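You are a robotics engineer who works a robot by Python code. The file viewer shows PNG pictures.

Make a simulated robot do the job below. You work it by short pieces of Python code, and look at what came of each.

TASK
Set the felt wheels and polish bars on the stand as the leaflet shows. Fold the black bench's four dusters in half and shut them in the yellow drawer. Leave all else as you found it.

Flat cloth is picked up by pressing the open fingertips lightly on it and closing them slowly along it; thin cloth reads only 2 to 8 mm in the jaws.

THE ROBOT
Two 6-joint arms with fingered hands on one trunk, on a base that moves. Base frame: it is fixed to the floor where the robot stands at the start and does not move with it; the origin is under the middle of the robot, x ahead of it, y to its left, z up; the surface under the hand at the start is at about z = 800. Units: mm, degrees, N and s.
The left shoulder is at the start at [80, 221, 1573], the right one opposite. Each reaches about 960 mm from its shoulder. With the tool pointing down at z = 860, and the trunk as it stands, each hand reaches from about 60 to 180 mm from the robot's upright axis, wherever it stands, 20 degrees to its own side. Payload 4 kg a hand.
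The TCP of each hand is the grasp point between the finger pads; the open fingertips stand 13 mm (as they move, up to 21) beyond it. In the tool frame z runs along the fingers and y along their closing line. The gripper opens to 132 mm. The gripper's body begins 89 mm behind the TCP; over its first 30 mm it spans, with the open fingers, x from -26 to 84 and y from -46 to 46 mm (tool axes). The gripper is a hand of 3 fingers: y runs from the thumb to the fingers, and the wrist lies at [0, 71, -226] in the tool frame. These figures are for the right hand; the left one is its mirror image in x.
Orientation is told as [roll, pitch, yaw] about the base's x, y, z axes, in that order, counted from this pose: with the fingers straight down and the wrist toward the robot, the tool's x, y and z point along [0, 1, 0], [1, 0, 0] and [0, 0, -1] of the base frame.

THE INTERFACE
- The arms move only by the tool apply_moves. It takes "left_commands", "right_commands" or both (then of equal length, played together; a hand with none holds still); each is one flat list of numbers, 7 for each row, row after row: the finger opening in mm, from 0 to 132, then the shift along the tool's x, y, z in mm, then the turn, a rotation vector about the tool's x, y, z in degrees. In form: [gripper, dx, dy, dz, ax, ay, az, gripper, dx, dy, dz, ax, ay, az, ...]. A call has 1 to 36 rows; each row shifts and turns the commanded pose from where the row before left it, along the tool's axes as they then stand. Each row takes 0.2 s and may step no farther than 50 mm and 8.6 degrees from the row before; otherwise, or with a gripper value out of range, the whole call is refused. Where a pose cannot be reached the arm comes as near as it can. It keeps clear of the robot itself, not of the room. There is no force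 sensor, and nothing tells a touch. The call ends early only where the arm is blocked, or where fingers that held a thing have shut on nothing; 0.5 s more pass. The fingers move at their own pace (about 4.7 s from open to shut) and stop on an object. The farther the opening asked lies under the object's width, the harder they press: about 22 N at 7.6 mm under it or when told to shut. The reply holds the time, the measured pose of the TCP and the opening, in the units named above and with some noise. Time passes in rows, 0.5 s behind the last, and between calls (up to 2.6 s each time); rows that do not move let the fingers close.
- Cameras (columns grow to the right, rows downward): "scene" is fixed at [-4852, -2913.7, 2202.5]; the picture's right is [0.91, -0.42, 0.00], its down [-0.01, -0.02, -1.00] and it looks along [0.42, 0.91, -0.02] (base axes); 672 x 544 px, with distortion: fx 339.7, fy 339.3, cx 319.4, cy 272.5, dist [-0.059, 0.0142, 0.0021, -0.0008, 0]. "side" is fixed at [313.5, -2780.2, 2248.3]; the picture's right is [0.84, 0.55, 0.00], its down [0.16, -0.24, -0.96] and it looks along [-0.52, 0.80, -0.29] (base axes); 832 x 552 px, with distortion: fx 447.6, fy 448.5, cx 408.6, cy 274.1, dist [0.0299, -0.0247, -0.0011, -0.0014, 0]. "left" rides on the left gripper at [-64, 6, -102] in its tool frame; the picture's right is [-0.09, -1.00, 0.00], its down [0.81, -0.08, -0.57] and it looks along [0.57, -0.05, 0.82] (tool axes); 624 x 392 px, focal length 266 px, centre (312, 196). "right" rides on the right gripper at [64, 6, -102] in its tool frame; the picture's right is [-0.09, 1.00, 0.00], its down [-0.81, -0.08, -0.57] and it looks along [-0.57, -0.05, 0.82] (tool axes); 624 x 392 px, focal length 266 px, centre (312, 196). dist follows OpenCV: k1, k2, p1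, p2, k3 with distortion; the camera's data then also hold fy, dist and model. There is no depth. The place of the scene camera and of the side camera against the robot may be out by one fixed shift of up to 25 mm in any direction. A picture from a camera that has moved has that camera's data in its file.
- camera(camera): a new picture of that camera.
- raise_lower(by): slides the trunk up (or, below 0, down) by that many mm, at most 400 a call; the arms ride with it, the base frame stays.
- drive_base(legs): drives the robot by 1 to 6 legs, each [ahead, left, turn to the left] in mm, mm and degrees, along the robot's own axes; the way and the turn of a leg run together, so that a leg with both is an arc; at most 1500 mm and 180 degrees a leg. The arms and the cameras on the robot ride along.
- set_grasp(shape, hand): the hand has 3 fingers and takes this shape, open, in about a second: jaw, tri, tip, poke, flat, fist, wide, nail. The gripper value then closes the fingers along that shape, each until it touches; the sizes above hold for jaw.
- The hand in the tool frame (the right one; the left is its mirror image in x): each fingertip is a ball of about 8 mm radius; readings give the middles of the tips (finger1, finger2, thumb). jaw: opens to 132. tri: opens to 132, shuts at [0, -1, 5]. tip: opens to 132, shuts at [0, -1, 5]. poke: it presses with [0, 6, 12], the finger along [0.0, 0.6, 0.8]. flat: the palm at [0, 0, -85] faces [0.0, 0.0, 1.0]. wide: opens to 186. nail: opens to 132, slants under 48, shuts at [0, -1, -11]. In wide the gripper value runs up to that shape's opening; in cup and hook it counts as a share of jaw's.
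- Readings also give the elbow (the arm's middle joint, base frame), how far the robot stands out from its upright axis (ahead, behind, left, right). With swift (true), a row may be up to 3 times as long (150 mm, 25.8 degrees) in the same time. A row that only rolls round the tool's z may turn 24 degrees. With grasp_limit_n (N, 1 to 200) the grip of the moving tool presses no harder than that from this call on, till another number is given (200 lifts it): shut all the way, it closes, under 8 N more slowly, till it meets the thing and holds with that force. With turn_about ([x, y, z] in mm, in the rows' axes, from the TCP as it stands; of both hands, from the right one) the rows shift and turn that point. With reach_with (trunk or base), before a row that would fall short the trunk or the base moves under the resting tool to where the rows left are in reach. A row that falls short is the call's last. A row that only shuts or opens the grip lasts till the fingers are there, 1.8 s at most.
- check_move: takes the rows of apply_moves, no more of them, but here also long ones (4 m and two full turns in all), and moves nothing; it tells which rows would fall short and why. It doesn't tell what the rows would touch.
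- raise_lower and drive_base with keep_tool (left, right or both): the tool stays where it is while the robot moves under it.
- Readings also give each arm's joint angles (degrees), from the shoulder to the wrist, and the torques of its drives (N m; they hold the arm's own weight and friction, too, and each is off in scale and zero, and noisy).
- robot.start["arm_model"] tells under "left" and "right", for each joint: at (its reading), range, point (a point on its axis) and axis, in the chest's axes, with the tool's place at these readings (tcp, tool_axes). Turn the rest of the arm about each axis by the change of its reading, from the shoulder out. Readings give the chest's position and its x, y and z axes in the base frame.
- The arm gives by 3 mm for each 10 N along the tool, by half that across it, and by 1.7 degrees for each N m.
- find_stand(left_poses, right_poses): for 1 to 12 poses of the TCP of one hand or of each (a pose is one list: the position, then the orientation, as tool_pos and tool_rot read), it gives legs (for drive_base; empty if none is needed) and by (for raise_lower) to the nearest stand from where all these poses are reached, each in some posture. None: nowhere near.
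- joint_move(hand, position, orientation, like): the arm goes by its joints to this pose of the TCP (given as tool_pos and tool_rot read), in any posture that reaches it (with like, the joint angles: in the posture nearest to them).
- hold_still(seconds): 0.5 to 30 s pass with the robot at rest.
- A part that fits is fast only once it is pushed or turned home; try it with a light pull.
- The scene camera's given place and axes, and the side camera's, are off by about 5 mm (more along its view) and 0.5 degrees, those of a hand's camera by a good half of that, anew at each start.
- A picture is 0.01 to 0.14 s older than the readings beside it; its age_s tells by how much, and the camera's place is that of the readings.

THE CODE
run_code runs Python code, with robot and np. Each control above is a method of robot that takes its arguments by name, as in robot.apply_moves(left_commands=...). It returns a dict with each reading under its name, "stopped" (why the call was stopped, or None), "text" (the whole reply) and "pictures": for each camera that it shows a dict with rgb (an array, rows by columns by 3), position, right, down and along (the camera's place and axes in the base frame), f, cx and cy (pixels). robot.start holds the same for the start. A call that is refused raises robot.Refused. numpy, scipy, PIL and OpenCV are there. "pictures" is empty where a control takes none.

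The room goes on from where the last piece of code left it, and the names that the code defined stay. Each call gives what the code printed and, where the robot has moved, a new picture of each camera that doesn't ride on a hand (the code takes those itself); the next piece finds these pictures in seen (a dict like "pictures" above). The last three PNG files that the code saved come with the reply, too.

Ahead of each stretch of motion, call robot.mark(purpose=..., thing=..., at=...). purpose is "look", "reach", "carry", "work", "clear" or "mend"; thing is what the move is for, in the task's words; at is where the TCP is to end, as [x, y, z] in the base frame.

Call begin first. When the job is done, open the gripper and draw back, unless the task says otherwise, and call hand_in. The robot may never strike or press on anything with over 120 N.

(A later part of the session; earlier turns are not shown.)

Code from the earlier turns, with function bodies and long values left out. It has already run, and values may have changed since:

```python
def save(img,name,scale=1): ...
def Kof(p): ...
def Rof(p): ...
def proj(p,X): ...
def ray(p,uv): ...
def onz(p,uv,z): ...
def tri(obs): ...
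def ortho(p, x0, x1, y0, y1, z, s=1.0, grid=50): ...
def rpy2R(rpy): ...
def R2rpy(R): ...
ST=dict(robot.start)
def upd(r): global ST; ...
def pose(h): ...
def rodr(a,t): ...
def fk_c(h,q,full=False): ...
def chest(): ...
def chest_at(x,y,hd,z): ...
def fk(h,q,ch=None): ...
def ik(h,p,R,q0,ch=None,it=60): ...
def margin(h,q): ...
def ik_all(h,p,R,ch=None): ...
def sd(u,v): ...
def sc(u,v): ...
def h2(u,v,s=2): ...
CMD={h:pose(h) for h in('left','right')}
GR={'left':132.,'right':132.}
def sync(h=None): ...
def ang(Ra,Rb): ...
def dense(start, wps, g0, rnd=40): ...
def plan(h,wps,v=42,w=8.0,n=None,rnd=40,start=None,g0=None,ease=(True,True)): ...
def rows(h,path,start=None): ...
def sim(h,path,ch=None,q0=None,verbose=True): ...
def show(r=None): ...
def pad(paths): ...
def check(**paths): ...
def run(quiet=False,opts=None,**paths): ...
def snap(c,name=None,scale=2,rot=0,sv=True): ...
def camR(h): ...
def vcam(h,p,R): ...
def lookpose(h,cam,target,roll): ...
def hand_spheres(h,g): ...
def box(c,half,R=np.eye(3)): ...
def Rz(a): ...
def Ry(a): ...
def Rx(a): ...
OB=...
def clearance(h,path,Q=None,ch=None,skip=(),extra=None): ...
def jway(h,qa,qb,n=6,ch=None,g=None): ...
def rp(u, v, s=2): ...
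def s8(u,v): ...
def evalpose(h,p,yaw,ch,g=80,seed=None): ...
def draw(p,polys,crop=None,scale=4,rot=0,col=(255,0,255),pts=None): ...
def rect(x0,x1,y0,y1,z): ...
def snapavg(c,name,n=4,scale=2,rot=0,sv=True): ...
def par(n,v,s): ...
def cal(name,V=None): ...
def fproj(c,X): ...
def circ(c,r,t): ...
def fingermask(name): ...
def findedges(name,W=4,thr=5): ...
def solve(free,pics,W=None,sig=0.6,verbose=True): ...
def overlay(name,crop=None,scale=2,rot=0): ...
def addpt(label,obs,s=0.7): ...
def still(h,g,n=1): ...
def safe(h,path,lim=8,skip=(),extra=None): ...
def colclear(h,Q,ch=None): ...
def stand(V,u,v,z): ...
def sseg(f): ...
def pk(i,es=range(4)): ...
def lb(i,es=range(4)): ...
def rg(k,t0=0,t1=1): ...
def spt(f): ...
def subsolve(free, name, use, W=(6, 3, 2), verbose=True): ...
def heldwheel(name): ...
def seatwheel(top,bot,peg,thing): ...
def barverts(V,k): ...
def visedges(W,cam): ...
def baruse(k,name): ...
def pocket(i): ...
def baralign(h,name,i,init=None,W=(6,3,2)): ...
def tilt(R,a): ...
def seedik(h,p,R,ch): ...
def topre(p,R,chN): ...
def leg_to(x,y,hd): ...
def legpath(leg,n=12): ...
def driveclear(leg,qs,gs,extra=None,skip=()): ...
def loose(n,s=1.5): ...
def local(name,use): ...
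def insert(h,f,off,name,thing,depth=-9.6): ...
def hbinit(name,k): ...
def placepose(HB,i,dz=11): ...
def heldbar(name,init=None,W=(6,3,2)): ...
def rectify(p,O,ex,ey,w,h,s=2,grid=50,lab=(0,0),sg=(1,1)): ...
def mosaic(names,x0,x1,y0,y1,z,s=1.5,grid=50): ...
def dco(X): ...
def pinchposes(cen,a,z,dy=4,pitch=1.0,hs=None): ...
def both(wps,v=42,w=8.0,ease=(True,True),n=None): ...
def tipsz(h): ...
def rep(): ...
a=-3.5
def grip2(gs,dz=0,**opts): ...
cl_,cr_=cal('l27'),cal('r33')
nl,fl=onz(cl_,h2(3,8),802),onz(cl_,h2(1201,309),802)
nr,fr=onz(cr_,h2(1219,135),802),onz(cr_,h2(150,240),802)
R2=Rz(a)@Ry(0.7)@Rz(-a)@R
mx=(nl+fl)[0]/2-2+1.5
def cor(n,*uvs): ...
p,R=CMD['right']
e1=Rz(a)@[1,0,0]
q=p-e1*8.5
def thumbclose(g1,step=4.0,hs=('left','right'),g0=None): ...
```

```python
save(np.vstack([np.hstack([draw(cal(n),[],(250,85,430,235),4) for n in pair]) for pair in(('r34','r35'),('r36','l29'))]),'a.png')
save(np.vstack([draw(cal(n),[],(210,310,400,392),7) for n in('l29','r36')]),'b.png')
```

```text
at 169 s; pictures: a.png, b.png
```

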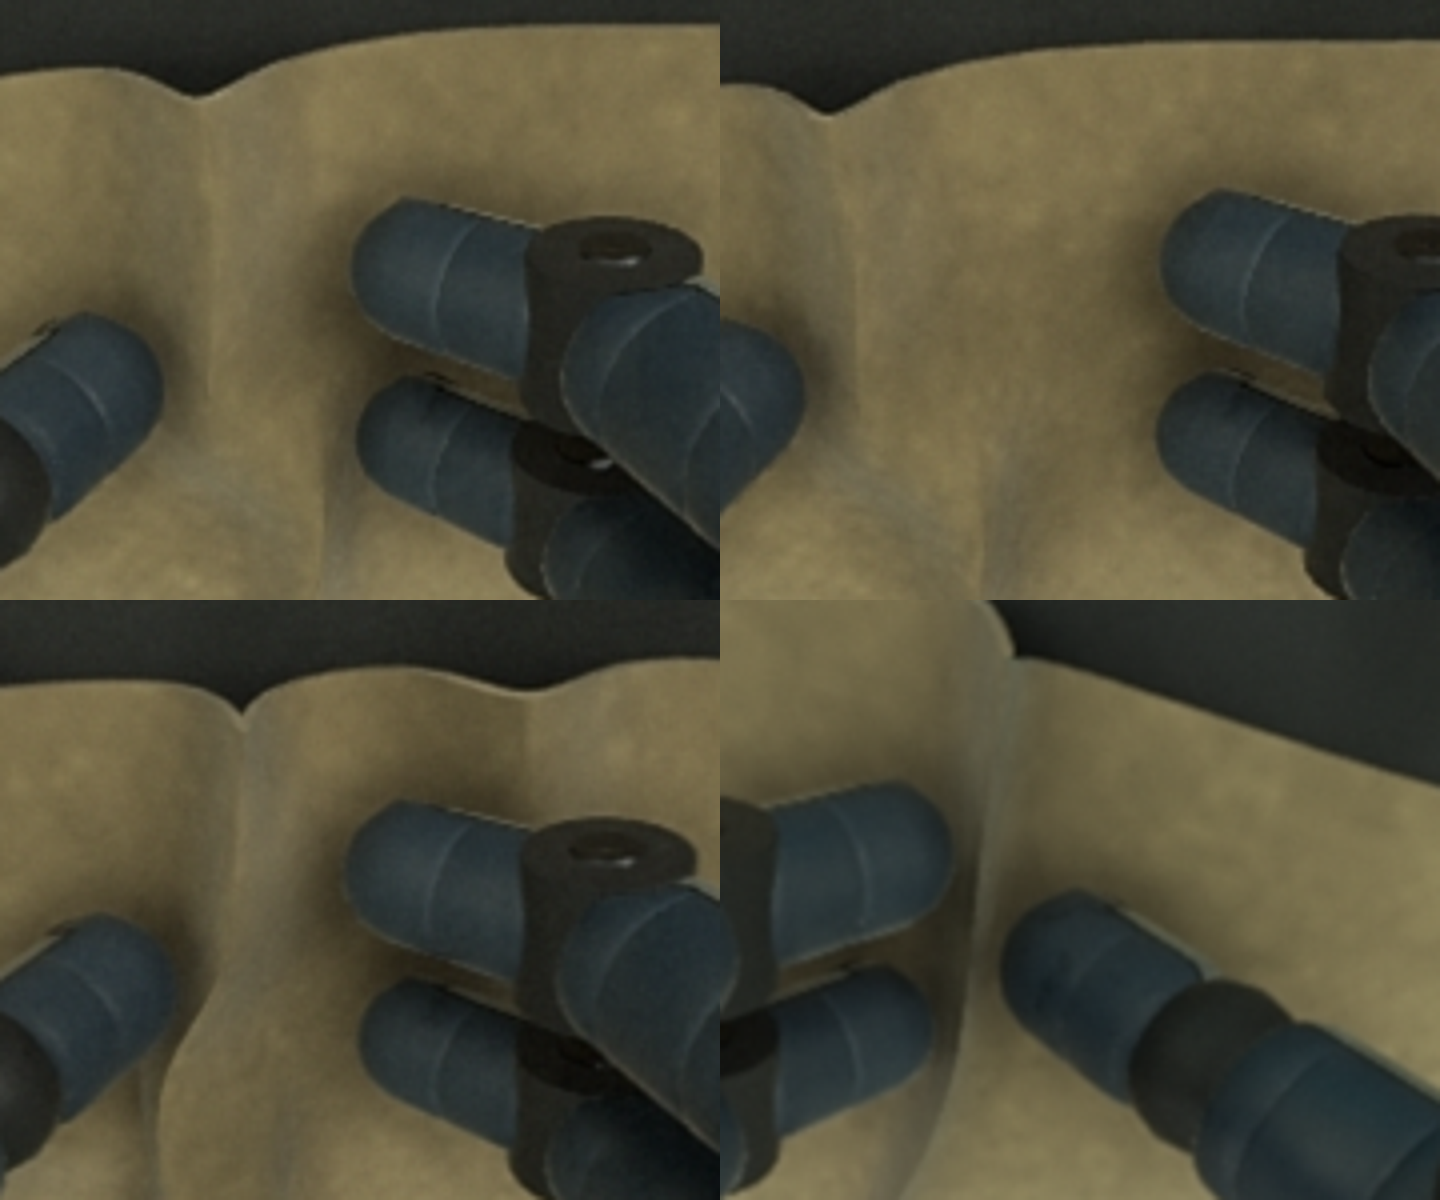

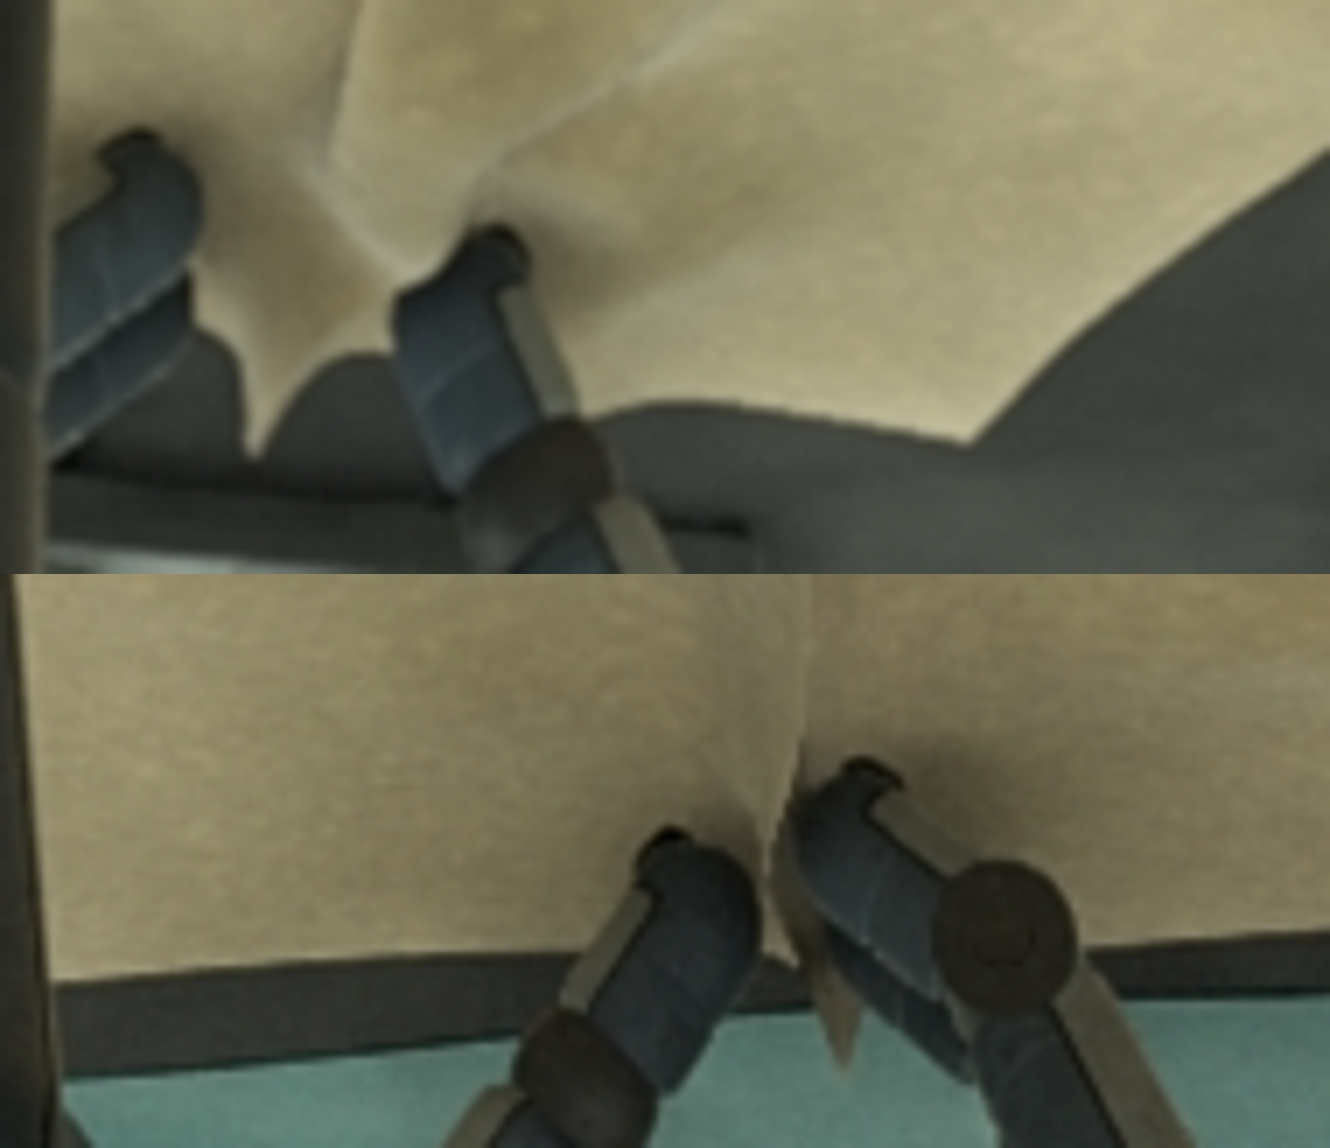

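```python
robot.mark(purpose='mend',thing='tan duster',at=(CMD['right'][0]+e1*13).tolist())
paths={}
for h,g0,g1,sh,dz in(('right',22,62,13,0.3),('left',22,46,7,1.0)):
    p,R=CMD[h]; paths[h]=[(p+e1*sh*t+[0,0,dz],R,g0+(g1-g0)*t) for t in np.linspace(0,1,11)[1:]]
run(quiet=True,**paths); rep()
snapavg('right','r37'); snapavg('left','l30')
save(np.hstack([ortho(cal(n),80,400,-20,310,802,2,25) for n in('l30','r37')]),'a.png')
```

```text
left z 815.5 err [-3.1  0.3  3.8] open 48.4 tips [[-12.0, 30.7, 4.4], [11.9, 29.5, 5.3], [-0.1, -35.4, 3.8]] bottoms [803.8 802.8 802.9] tq [7.0, 4.87]
right z 814.7 err [-3.2  0.5  2.6] open 59.8 tips [[11.7, 39.5, 5.7], [-12.1, 38.7, 5.3], [0.3, -37.7, 3.9]] bottoms [801.5 801.9 802.3] tq [6.04, 5.75]
at 172 s; pictures: scene, side, r37.png, l30.png, a.png
```

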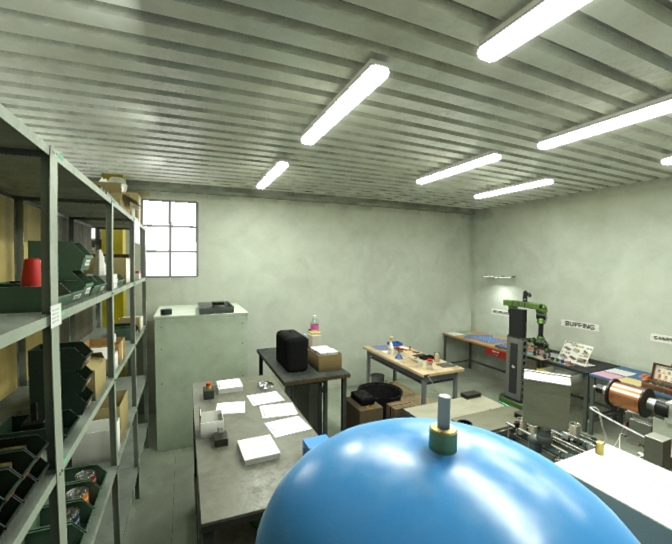

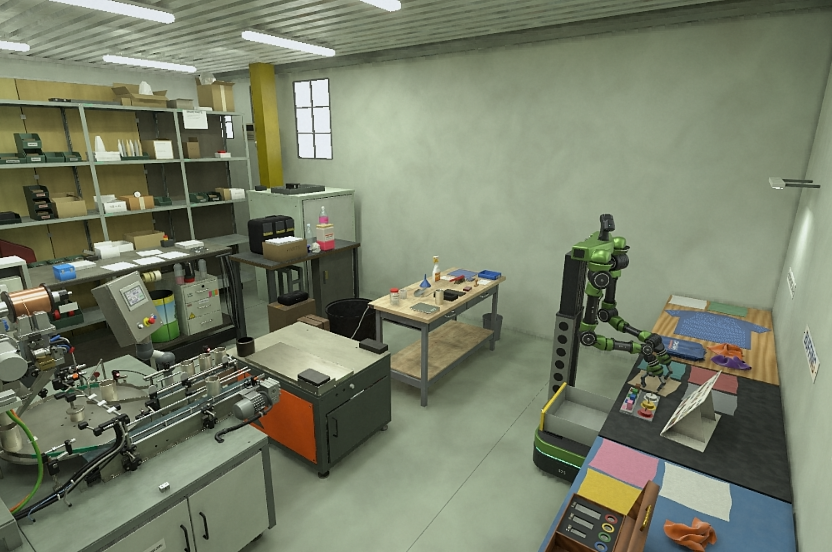

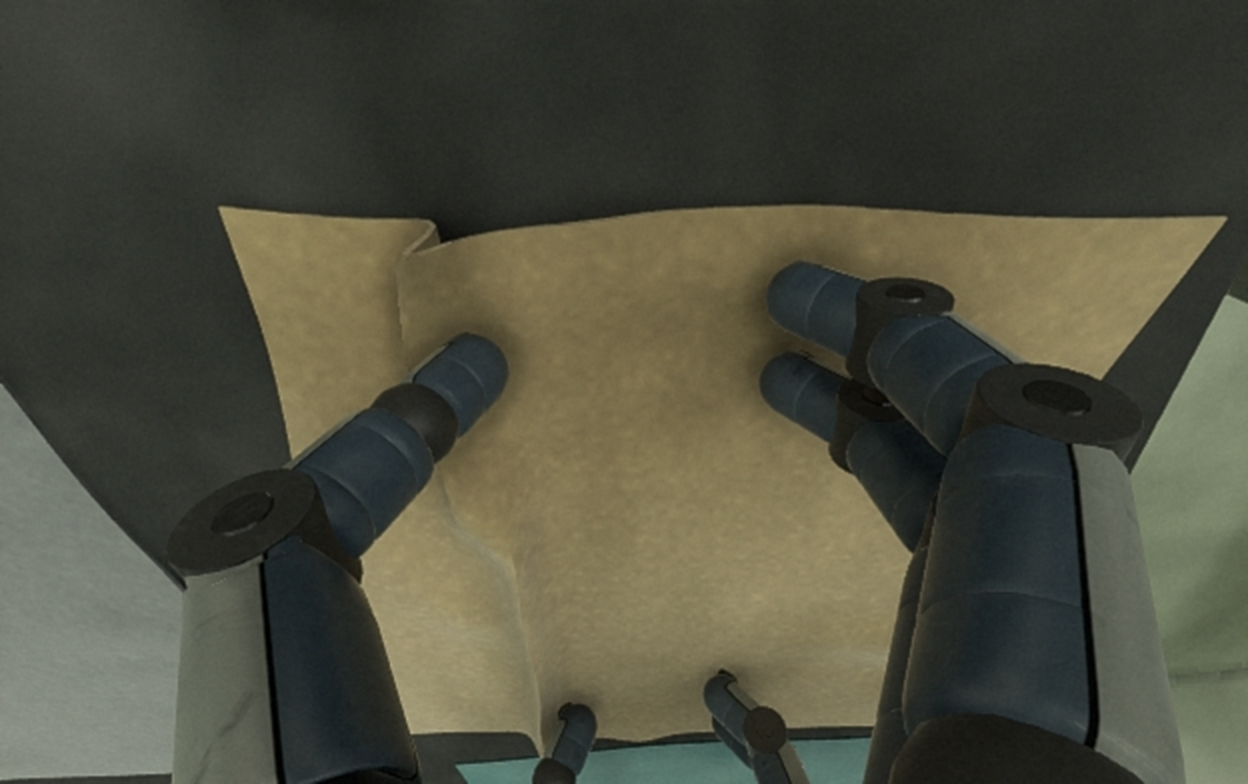

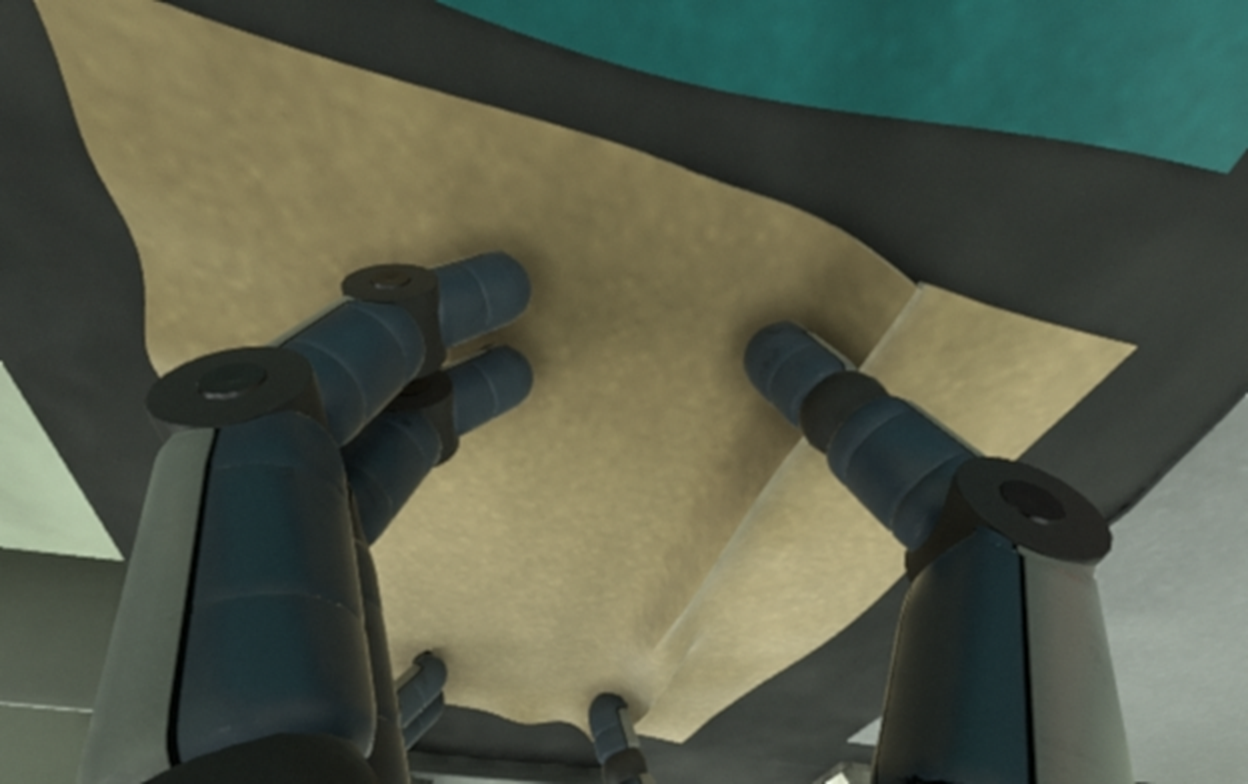

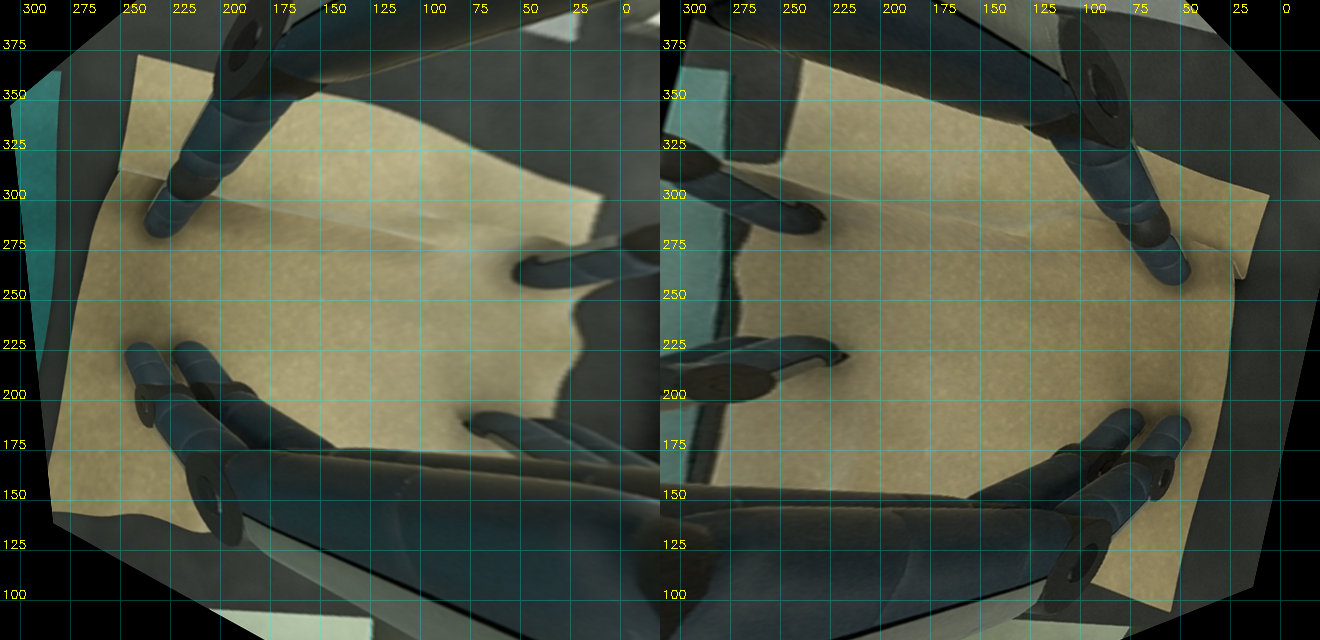

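```python
a=-12.; cen=np.array([235.4+1.2,146.8]); PP=pinchposes(cen,a,811.2,pitch=1.3); e1=Rz(a)@[1,0,0]
wp={}
for h in PP:
    p,R=CMD[h]; wp[h]=[(p+[0,0,11],R,None,3),(PP[h][0]+[0,0,12],PP[h][1],40,3)]
pa=both(wp,v=6,w=3)
for h in pa: pa[h]+=[(PP[h][0]+[0,0,z],PP[h][1],40) for z in(12,9,6,3,0)]
run(quiet=True,**pa); rep()
snapavg('right','r38',sv=False); snapavg('left','l31',sv=False)
robot.mark(purpose='work',thing='tan duster',at=(PP['right'][0]-e1*10).tolist())
def gather(g1,share=0.5,step=4.0):
    paths={}; n=int(np.ceil(max(GR[h]-g1 for h in GR)/step))
    for h in GR:
        p,R=CMD[h]; g=GR[h]; y=R[:,1].copy(); y[2]=0; y/=np.linalg.norm(y)
        paths[h]=[(p+y*(g-gg)/2*share,R,gg) for gg in np.linspace(g,g1,n+1)[1:]]
    run(quiet=True,**paths)
gather(16); rep()
snapavg('right','r39'); snapavg('left','l32')
save(np.vstack([np.hstack([ortho(cal(n),60,400,-20,310,802,1.7,25) for n in pr_]) for pr_ in(('l31','r38'),('l32','r39'))]),'a.png')
```

```text
left z 815.1 err [-0.2  0.5  3.9] open 39.6 tips [[-12.4, 28.6, 6.4], [12.1, 28.2, 5.0], [-0.1, -27.5, 4.1]] bottoms [801.2 802.4 802.6] tq [4.56, 4.41]
right z 814.8 err [-0.6  1.1  3.6] open 40.2 tips [[12.2, 28.5, 4.5], [-12.3, 27.7, 5.4], [-0.2, -29.4, 4.1]] bottoms [802.6 801.8 802.3] tq [2.69, 4.59]
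left z 812.6 err [-0.7  0.2  1.4] open 12.3 tips [[-12.3, 9.8, 2.8], [11.9, 9.3, 3.0], [0.5, -9.2, 0.6]] bottoms [802.1 801.8 803.8] tq [5.57, 5.77]
right z 813.0 err [-0.8  0.6  1.8] open 11.8 tips [[12.1, 11.2, 4.0], [-12.0, 10.1, 4.4], [0.3, -10.5, 2.7]] bottoms [801.2 800.8 802.1] tq [3.7, 5.78]
at 178 s; pictures: scene, side, r39.png, l32.png, a.png
```

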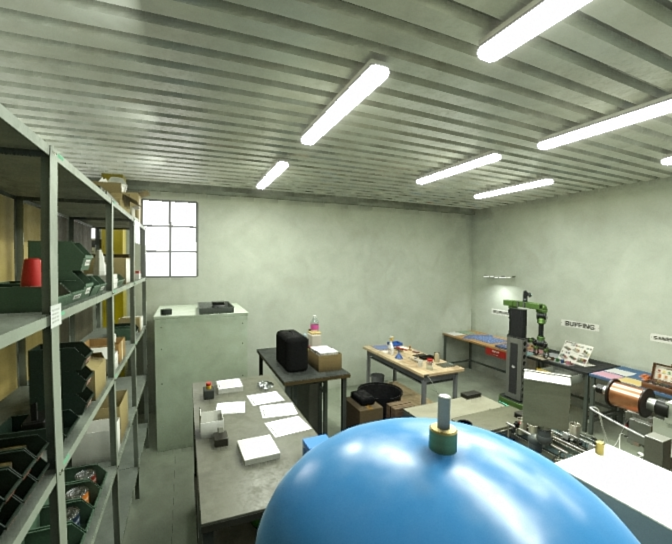

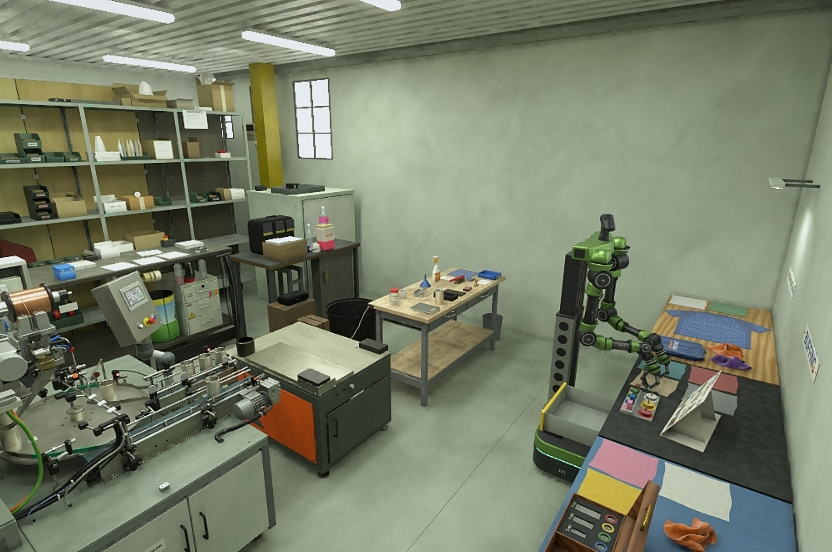

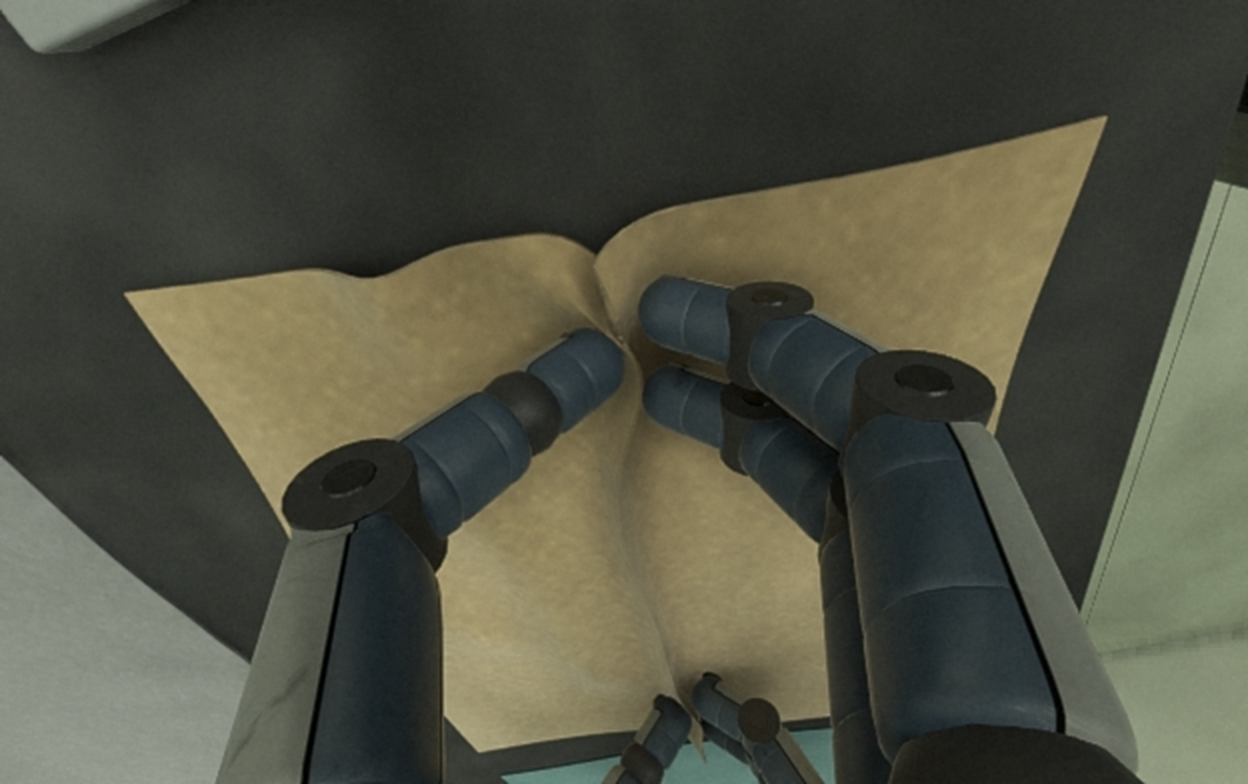

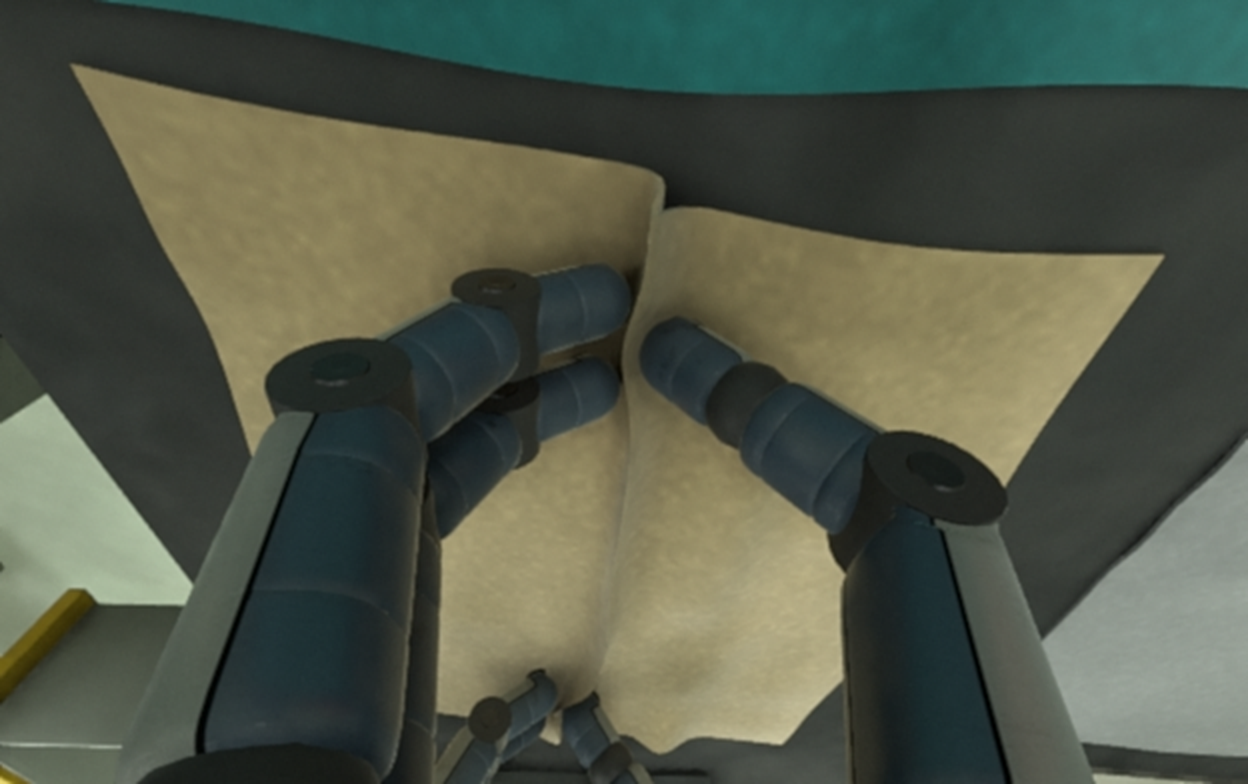

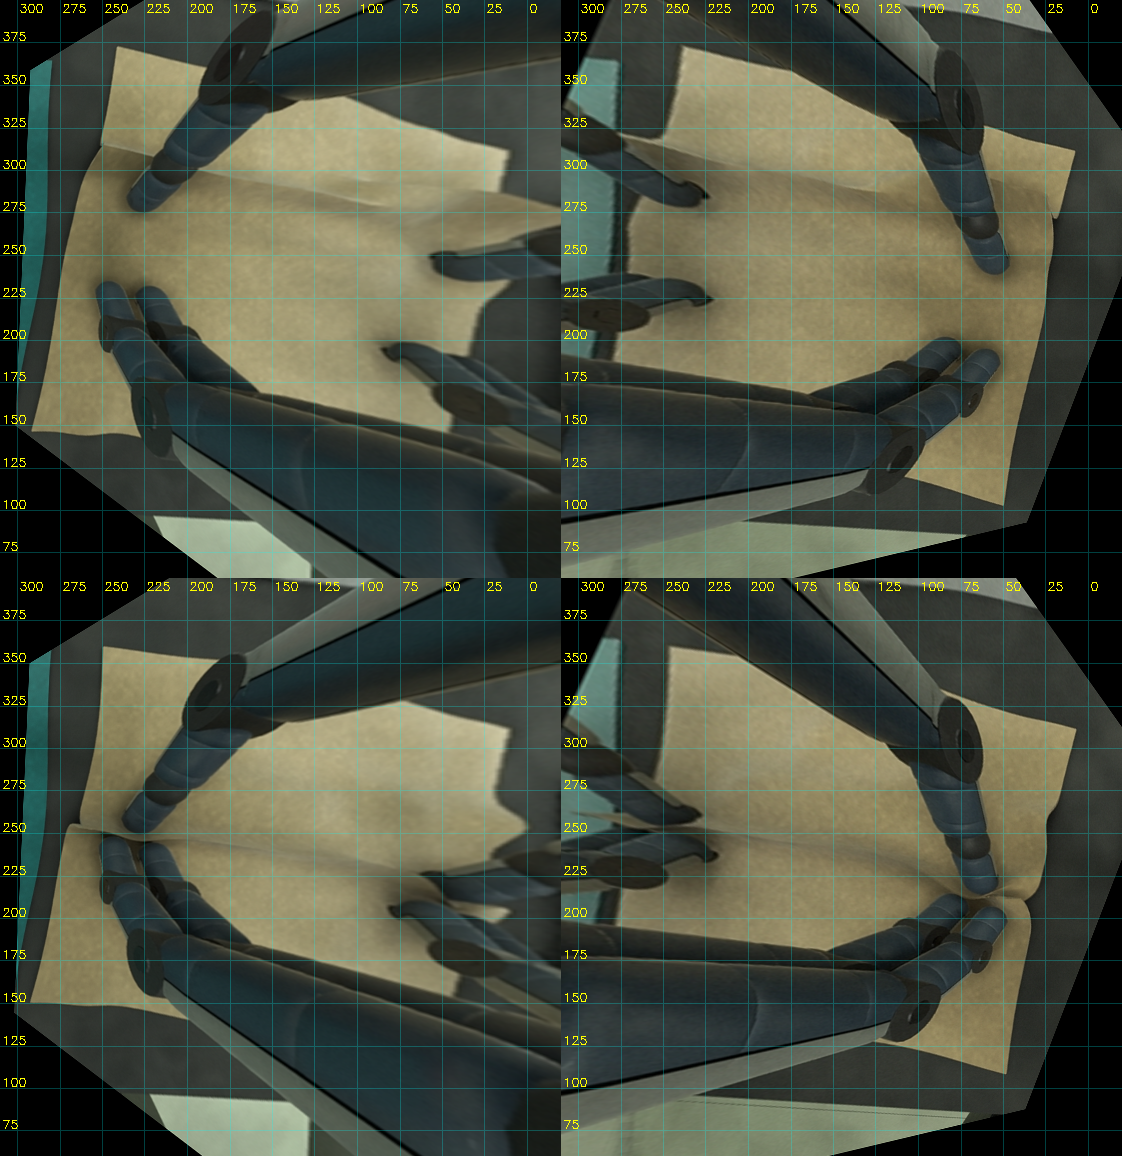

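```python
import inspect
show()
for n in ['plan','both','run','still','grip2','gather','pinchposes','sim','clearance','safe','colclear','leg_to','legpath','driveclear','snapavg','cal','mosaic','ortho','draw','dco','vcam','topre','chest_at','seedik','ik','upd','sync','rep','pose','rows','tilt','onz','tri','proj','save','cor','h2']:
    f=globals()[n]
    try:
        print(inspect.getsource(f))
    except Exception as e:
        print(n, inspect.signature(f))
print(OB)
print(CMD,GR)
```

```text
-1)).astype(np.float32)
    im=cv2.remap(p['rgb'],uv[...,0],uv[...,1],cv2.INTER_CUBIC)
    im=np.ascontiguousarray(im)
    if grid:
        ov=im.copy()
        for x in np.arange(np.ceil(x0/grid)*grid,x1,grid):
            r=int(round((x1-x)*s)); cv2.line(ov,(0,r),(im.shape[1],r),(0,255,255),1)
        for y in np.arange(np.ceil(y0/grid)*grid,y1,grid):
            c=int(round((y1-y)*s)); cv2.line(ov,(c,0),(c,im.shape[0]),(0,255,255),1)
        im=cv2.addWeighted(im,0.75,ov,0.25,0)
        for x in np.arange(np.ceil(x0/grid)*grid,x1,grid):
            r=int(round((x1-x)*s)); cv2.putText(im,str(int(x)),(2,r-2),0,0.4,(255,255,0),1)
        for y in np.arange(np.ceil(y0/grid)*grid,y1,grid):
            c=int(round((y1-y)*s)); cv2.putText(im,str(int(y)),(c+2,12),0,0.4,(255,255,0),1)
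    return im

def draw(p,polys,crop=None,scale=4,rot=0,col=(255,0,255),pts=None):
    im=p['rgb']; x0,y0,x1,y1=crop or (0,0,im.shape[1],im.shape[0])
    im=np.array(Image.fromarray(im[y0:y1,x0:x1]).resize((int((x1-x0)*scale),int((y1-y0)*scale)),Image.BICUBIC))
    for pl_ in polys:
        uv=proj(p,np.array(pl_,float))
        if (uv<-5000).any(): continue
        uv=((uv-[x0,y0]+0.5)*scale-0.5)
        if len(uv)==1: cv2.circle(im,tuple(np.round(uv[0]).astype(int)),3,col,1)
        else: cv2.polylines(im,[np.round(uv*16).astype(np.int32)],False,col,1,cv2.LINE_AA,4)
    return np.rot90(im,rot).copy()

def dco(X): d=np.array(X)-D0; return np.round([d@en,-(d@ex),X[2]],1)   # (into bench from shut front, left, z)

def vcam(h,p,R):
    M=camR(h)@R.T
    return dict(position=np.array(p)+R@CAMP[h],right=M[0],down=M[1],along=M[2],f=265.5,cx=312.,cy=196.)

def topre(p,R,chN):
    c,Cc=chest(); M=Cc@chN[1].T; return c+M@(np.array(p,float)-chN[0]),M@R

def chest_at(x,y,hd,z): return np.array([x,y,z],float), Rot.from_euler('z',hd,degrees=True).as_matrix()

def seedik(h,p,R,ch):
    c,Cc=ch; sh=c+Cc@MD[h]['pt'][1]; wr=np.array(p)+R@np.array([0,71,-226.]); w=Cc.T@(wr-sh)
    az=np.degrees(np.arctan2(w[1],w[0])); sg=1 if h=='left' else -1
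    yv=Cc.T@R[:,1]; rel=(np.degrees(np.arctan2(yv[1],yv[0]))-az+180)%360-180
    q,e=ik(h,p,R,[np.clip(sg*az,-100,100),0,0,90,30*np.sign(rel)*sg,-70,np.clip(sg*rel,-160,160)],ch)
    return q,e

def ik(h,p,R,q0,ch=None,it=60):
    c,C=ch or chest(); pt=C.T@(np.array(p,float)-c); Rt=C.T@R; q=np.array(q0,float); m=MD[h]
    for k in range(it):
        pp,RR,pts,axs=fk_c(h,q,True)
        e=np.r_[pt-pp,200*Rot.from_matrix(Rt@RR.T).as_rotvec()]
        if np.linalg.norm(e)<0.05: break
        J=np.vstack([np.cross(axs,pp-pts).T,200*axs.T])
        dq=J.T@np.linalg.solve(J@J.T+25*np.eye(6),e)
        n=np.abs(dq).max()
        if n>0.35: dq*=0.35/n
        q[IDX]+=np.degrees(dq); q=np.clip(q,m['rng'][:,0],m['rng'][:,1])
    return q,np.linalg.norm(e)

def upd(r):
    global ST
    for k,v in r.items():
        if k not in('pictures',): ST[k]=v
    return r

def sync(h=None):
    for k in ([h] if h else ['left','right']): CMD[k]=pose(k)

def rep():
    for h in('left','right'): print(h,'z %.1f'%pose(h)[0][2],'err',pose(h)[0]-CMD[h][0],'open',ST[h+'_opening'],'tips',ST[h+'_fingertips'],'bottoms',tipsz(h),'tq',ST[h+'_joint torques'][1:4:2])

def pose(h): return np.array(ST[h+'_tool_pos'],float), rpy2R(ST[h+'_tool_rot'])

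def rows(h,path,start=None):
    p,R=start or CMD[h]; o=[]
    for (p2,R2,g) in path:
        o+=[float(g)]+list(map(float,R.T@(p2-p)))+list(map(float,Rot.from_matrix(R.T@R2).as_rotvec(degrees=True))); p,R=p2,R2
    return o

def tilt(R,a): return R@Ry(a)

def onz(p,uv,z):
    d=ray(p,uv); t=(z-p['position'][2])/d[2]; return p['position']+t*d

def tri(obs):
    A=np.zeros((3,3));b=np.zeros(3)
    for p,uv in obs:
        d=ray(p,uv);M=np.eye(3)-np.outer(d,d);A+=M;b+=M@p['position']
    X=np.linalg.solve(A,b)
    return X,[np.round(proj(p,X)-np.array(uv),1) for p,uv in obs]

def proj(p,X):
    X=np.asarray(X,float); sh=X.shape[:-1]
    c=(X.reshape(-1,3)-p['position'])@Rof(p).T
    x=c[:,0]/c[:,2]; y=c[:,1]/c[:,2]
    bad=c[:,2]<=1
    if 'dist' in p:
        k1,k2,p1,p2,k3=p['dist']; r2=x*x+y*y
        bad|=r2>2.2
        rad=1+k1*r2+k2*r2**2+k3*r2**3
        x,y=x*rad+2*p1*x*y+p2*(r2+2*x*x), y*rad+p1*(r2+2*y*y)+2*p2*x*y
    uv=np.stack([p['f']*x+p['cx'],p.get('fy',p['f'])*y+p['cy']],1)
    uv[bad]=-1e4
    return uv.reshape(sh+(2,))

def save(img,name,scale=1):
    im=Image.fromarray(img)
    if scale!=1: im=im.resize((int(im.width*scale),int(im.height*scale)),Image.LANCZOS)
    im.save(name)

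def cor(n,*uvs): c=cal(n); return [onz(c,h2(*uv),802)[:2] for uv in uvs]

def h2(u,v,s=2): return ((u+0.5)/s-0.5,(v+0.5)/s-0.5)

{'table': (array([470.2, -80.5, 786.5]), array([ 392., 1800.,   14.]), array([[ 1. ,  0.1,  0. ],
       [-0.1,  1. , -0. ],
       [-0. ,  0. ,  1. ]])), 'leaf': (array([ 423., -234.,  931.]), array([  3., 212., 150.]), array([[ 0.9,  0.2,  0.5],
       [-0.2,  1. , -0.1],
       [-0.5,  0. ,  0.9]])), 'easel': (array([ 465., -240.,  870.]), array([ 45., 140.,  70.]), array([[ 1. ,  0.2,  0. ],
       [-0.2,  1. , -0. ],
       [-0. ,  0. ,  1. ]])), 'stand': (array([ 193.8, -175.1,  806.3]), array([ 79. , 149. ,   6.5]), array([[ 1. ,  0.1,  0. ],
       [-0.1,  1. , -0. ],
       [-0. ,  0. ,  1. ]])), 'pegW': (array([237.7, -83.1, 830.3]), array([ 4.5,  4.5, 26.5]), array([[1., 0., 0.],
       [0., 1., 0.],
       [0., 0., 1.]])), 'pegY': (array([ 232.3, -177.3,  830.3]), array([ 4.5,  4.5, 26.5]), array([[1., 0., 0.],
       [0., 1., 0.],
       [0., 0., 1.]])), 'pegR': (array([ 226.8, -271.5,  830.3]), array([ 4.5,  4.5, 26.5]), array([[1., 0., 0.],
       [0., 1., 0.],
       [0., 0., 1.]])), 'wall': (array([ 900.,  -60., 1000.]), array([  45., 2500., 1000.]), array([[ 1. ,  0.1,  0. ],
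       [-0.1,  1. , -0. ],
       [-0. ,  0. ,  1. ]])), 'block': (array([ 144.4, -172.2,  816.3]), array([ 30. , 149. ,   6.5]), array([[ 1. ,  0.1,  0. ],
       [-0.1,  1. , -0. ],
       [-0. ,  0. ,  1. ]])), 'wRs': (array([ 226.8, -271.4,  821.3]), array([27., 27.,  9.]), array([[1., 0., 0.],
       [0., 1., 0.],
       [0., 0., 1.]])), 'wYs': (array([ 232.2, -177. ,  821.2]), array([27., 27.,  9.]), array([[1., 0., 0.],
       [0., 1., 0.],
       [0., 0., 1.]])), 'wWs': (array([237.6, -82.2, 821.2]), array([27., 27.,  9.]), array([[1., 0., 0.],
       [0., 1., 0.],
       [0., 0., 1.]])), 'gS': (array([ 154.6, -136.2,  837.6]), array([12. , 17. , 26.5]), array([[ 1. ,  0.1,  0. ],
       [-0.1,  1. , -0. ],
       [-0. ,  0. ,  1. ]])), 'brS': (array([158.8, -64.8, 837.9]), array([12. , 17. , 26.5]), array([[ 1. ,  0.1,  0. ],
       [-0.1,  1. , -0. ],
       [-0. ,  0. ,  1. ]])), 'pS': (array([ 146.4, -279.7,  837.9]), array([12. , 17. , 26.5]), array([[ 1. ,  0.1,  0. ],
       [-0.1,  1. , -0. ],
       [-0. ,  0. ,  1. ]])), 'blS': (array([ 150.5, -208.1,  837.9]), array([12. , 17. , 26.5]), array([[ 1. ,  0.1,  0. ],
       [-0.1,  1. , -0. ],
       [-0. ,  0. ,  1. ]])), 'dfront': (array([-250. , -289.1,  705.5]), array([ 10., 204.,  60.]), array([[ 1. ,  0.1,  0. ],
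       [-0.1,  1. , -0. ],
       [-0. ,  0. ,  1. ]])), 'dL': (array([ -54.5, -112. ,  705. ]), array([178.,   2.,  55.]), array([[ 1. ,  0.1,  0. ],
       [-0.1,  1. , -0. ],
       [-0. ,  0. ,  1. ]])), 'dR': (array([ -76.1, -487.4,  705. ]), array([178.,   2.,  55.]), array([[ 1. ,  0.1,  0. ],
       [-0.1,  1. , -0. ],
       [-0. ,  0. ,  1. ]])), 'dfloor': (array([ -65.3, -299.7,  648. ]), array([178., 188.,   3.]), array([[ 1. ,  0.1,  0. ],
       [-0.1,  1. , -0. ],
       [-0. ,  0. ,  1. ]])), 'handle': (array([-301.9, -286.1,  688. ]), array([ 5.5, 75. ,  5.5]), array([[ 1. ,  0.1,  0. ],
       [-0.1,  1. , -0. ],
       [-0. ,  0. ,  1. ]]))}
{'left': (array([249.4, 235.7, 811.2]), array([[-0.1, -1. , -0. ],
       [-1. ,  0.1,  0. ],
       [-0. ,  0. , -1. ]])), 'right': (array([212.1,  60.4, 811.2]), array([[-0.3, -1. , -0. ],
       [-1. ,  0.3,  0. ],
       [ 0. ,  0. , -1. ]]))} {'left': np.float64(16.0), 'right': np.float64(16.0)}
at 178 s; pictures: none, as the robot has not moved
```

```python
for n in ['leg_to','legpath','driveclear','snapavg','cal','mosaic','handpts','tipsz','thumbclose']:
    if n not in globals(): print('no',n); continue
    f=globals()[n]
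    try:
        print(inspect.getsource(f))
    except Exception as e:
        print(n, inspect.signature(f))
show(); rep()
snapavg('left','l33'); snapavg('right','r40'); snapavg('side','s5')
```

```text
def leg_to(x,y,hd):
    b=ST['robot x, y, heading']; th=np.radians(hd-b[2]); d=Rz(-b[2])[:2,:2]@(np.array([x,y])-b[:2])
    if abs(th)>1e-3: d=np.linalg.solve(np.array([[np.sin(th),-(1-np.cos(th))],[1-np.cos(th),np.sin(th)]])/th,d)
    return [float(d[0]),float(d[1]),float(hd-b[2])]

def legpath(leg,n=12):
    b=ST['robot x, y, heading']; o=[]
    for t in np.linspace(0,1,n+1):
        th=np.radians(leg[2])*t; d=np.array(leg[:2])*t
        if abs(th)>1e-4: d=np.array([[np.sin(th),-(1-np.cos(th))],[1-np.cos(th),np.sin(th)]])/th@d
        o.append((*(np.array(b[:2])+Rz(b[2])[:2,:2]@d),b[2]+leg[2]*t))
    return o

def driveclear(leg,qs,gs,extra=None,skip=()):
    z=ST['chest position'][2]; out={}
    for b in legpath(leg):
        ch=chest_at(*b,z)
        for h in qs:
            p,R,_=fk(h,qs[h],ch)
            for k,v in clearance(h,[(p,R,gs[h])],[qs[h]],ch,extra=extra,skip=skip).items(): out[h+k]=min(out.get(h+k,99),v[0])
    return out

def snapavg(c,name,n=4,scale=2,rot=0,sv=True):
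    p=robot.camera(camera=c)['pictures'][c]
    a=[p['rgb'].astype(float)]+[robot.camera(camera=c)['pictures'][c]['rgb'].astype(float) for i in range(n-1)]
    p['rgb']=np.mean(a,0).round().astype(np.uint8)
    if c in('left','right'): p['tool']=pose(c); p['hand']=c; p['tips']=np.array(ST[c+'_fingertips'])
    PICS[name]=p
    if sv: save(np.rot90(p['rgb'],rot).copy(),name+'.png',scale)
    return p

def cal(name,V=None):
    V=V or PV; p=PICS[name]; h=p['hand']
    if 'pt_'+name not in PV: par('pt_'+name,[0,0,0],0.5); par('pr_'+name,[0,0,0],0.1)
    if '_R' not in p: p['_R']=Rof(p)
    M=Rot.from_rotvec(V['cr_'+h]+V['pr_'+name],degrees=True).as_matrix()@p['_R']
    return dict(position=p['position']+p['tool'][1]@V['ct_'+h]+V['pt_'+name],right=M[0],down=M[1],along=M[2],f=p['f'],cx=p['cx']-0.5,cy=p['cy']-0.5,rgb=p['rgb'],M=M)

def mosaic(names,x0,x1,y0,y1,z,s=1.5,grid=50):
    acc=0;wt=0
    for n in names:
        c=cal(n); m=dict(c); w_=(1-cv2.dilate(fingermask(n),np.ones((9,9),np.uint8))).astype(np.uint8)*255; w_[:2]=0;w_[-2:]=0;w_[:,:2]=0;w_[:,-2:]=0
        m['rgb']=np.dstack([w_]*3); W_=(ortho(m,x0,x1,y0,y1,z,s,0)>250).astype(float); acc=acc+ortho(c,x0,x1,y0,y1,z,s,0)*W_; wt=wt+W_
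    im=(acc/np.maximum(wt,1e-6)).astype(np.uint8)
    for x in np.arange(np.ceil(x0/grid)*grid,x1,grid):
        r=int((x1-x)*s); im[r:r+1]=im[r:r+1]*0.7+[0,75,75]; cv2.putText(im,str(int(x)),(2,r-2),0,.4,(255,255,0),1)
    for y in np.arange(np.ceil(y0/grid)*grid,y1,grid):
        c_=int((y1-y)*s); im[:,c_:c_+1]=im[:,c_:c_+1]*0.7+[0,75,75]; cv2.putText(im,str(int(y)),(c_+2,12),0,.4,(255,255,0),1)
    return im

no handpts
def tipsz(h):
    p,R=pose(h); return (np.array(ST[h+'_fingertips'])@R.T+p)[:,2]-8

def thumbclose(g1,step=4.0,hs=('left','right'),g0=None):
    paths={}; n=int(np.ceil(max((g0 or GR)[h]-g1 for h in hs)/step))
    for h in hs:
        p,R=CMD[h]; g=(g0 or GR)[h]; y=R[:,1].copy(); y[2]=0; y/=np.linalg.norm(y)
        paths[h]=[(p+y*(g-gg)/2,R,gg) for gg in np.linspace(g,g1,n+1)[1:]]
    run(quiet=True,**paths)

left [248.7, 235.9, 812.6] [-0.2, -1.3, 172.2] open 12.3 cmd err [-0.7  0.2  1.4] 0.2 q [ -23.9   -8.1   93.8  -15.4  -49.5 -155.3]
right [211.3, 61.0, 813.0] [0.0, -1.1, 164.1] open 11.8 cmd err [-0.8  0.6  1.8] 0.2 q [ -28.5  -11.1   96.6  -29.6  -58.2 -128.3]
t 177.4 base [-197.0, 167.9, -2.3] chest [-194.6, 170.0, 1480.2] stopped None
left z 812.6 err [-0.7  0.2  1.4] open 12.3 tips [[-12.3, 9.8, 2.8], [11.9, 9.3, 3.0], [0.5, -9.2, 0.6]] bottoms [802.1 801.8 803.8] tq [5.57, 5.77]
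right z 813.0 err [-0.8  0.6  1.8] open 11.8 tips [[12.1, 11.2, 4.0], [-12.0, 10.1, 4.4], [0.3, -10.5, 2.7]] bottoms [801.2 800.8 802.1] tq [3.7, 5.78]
at 178 s; pictures: l33.png, r40.png, s5.png
```

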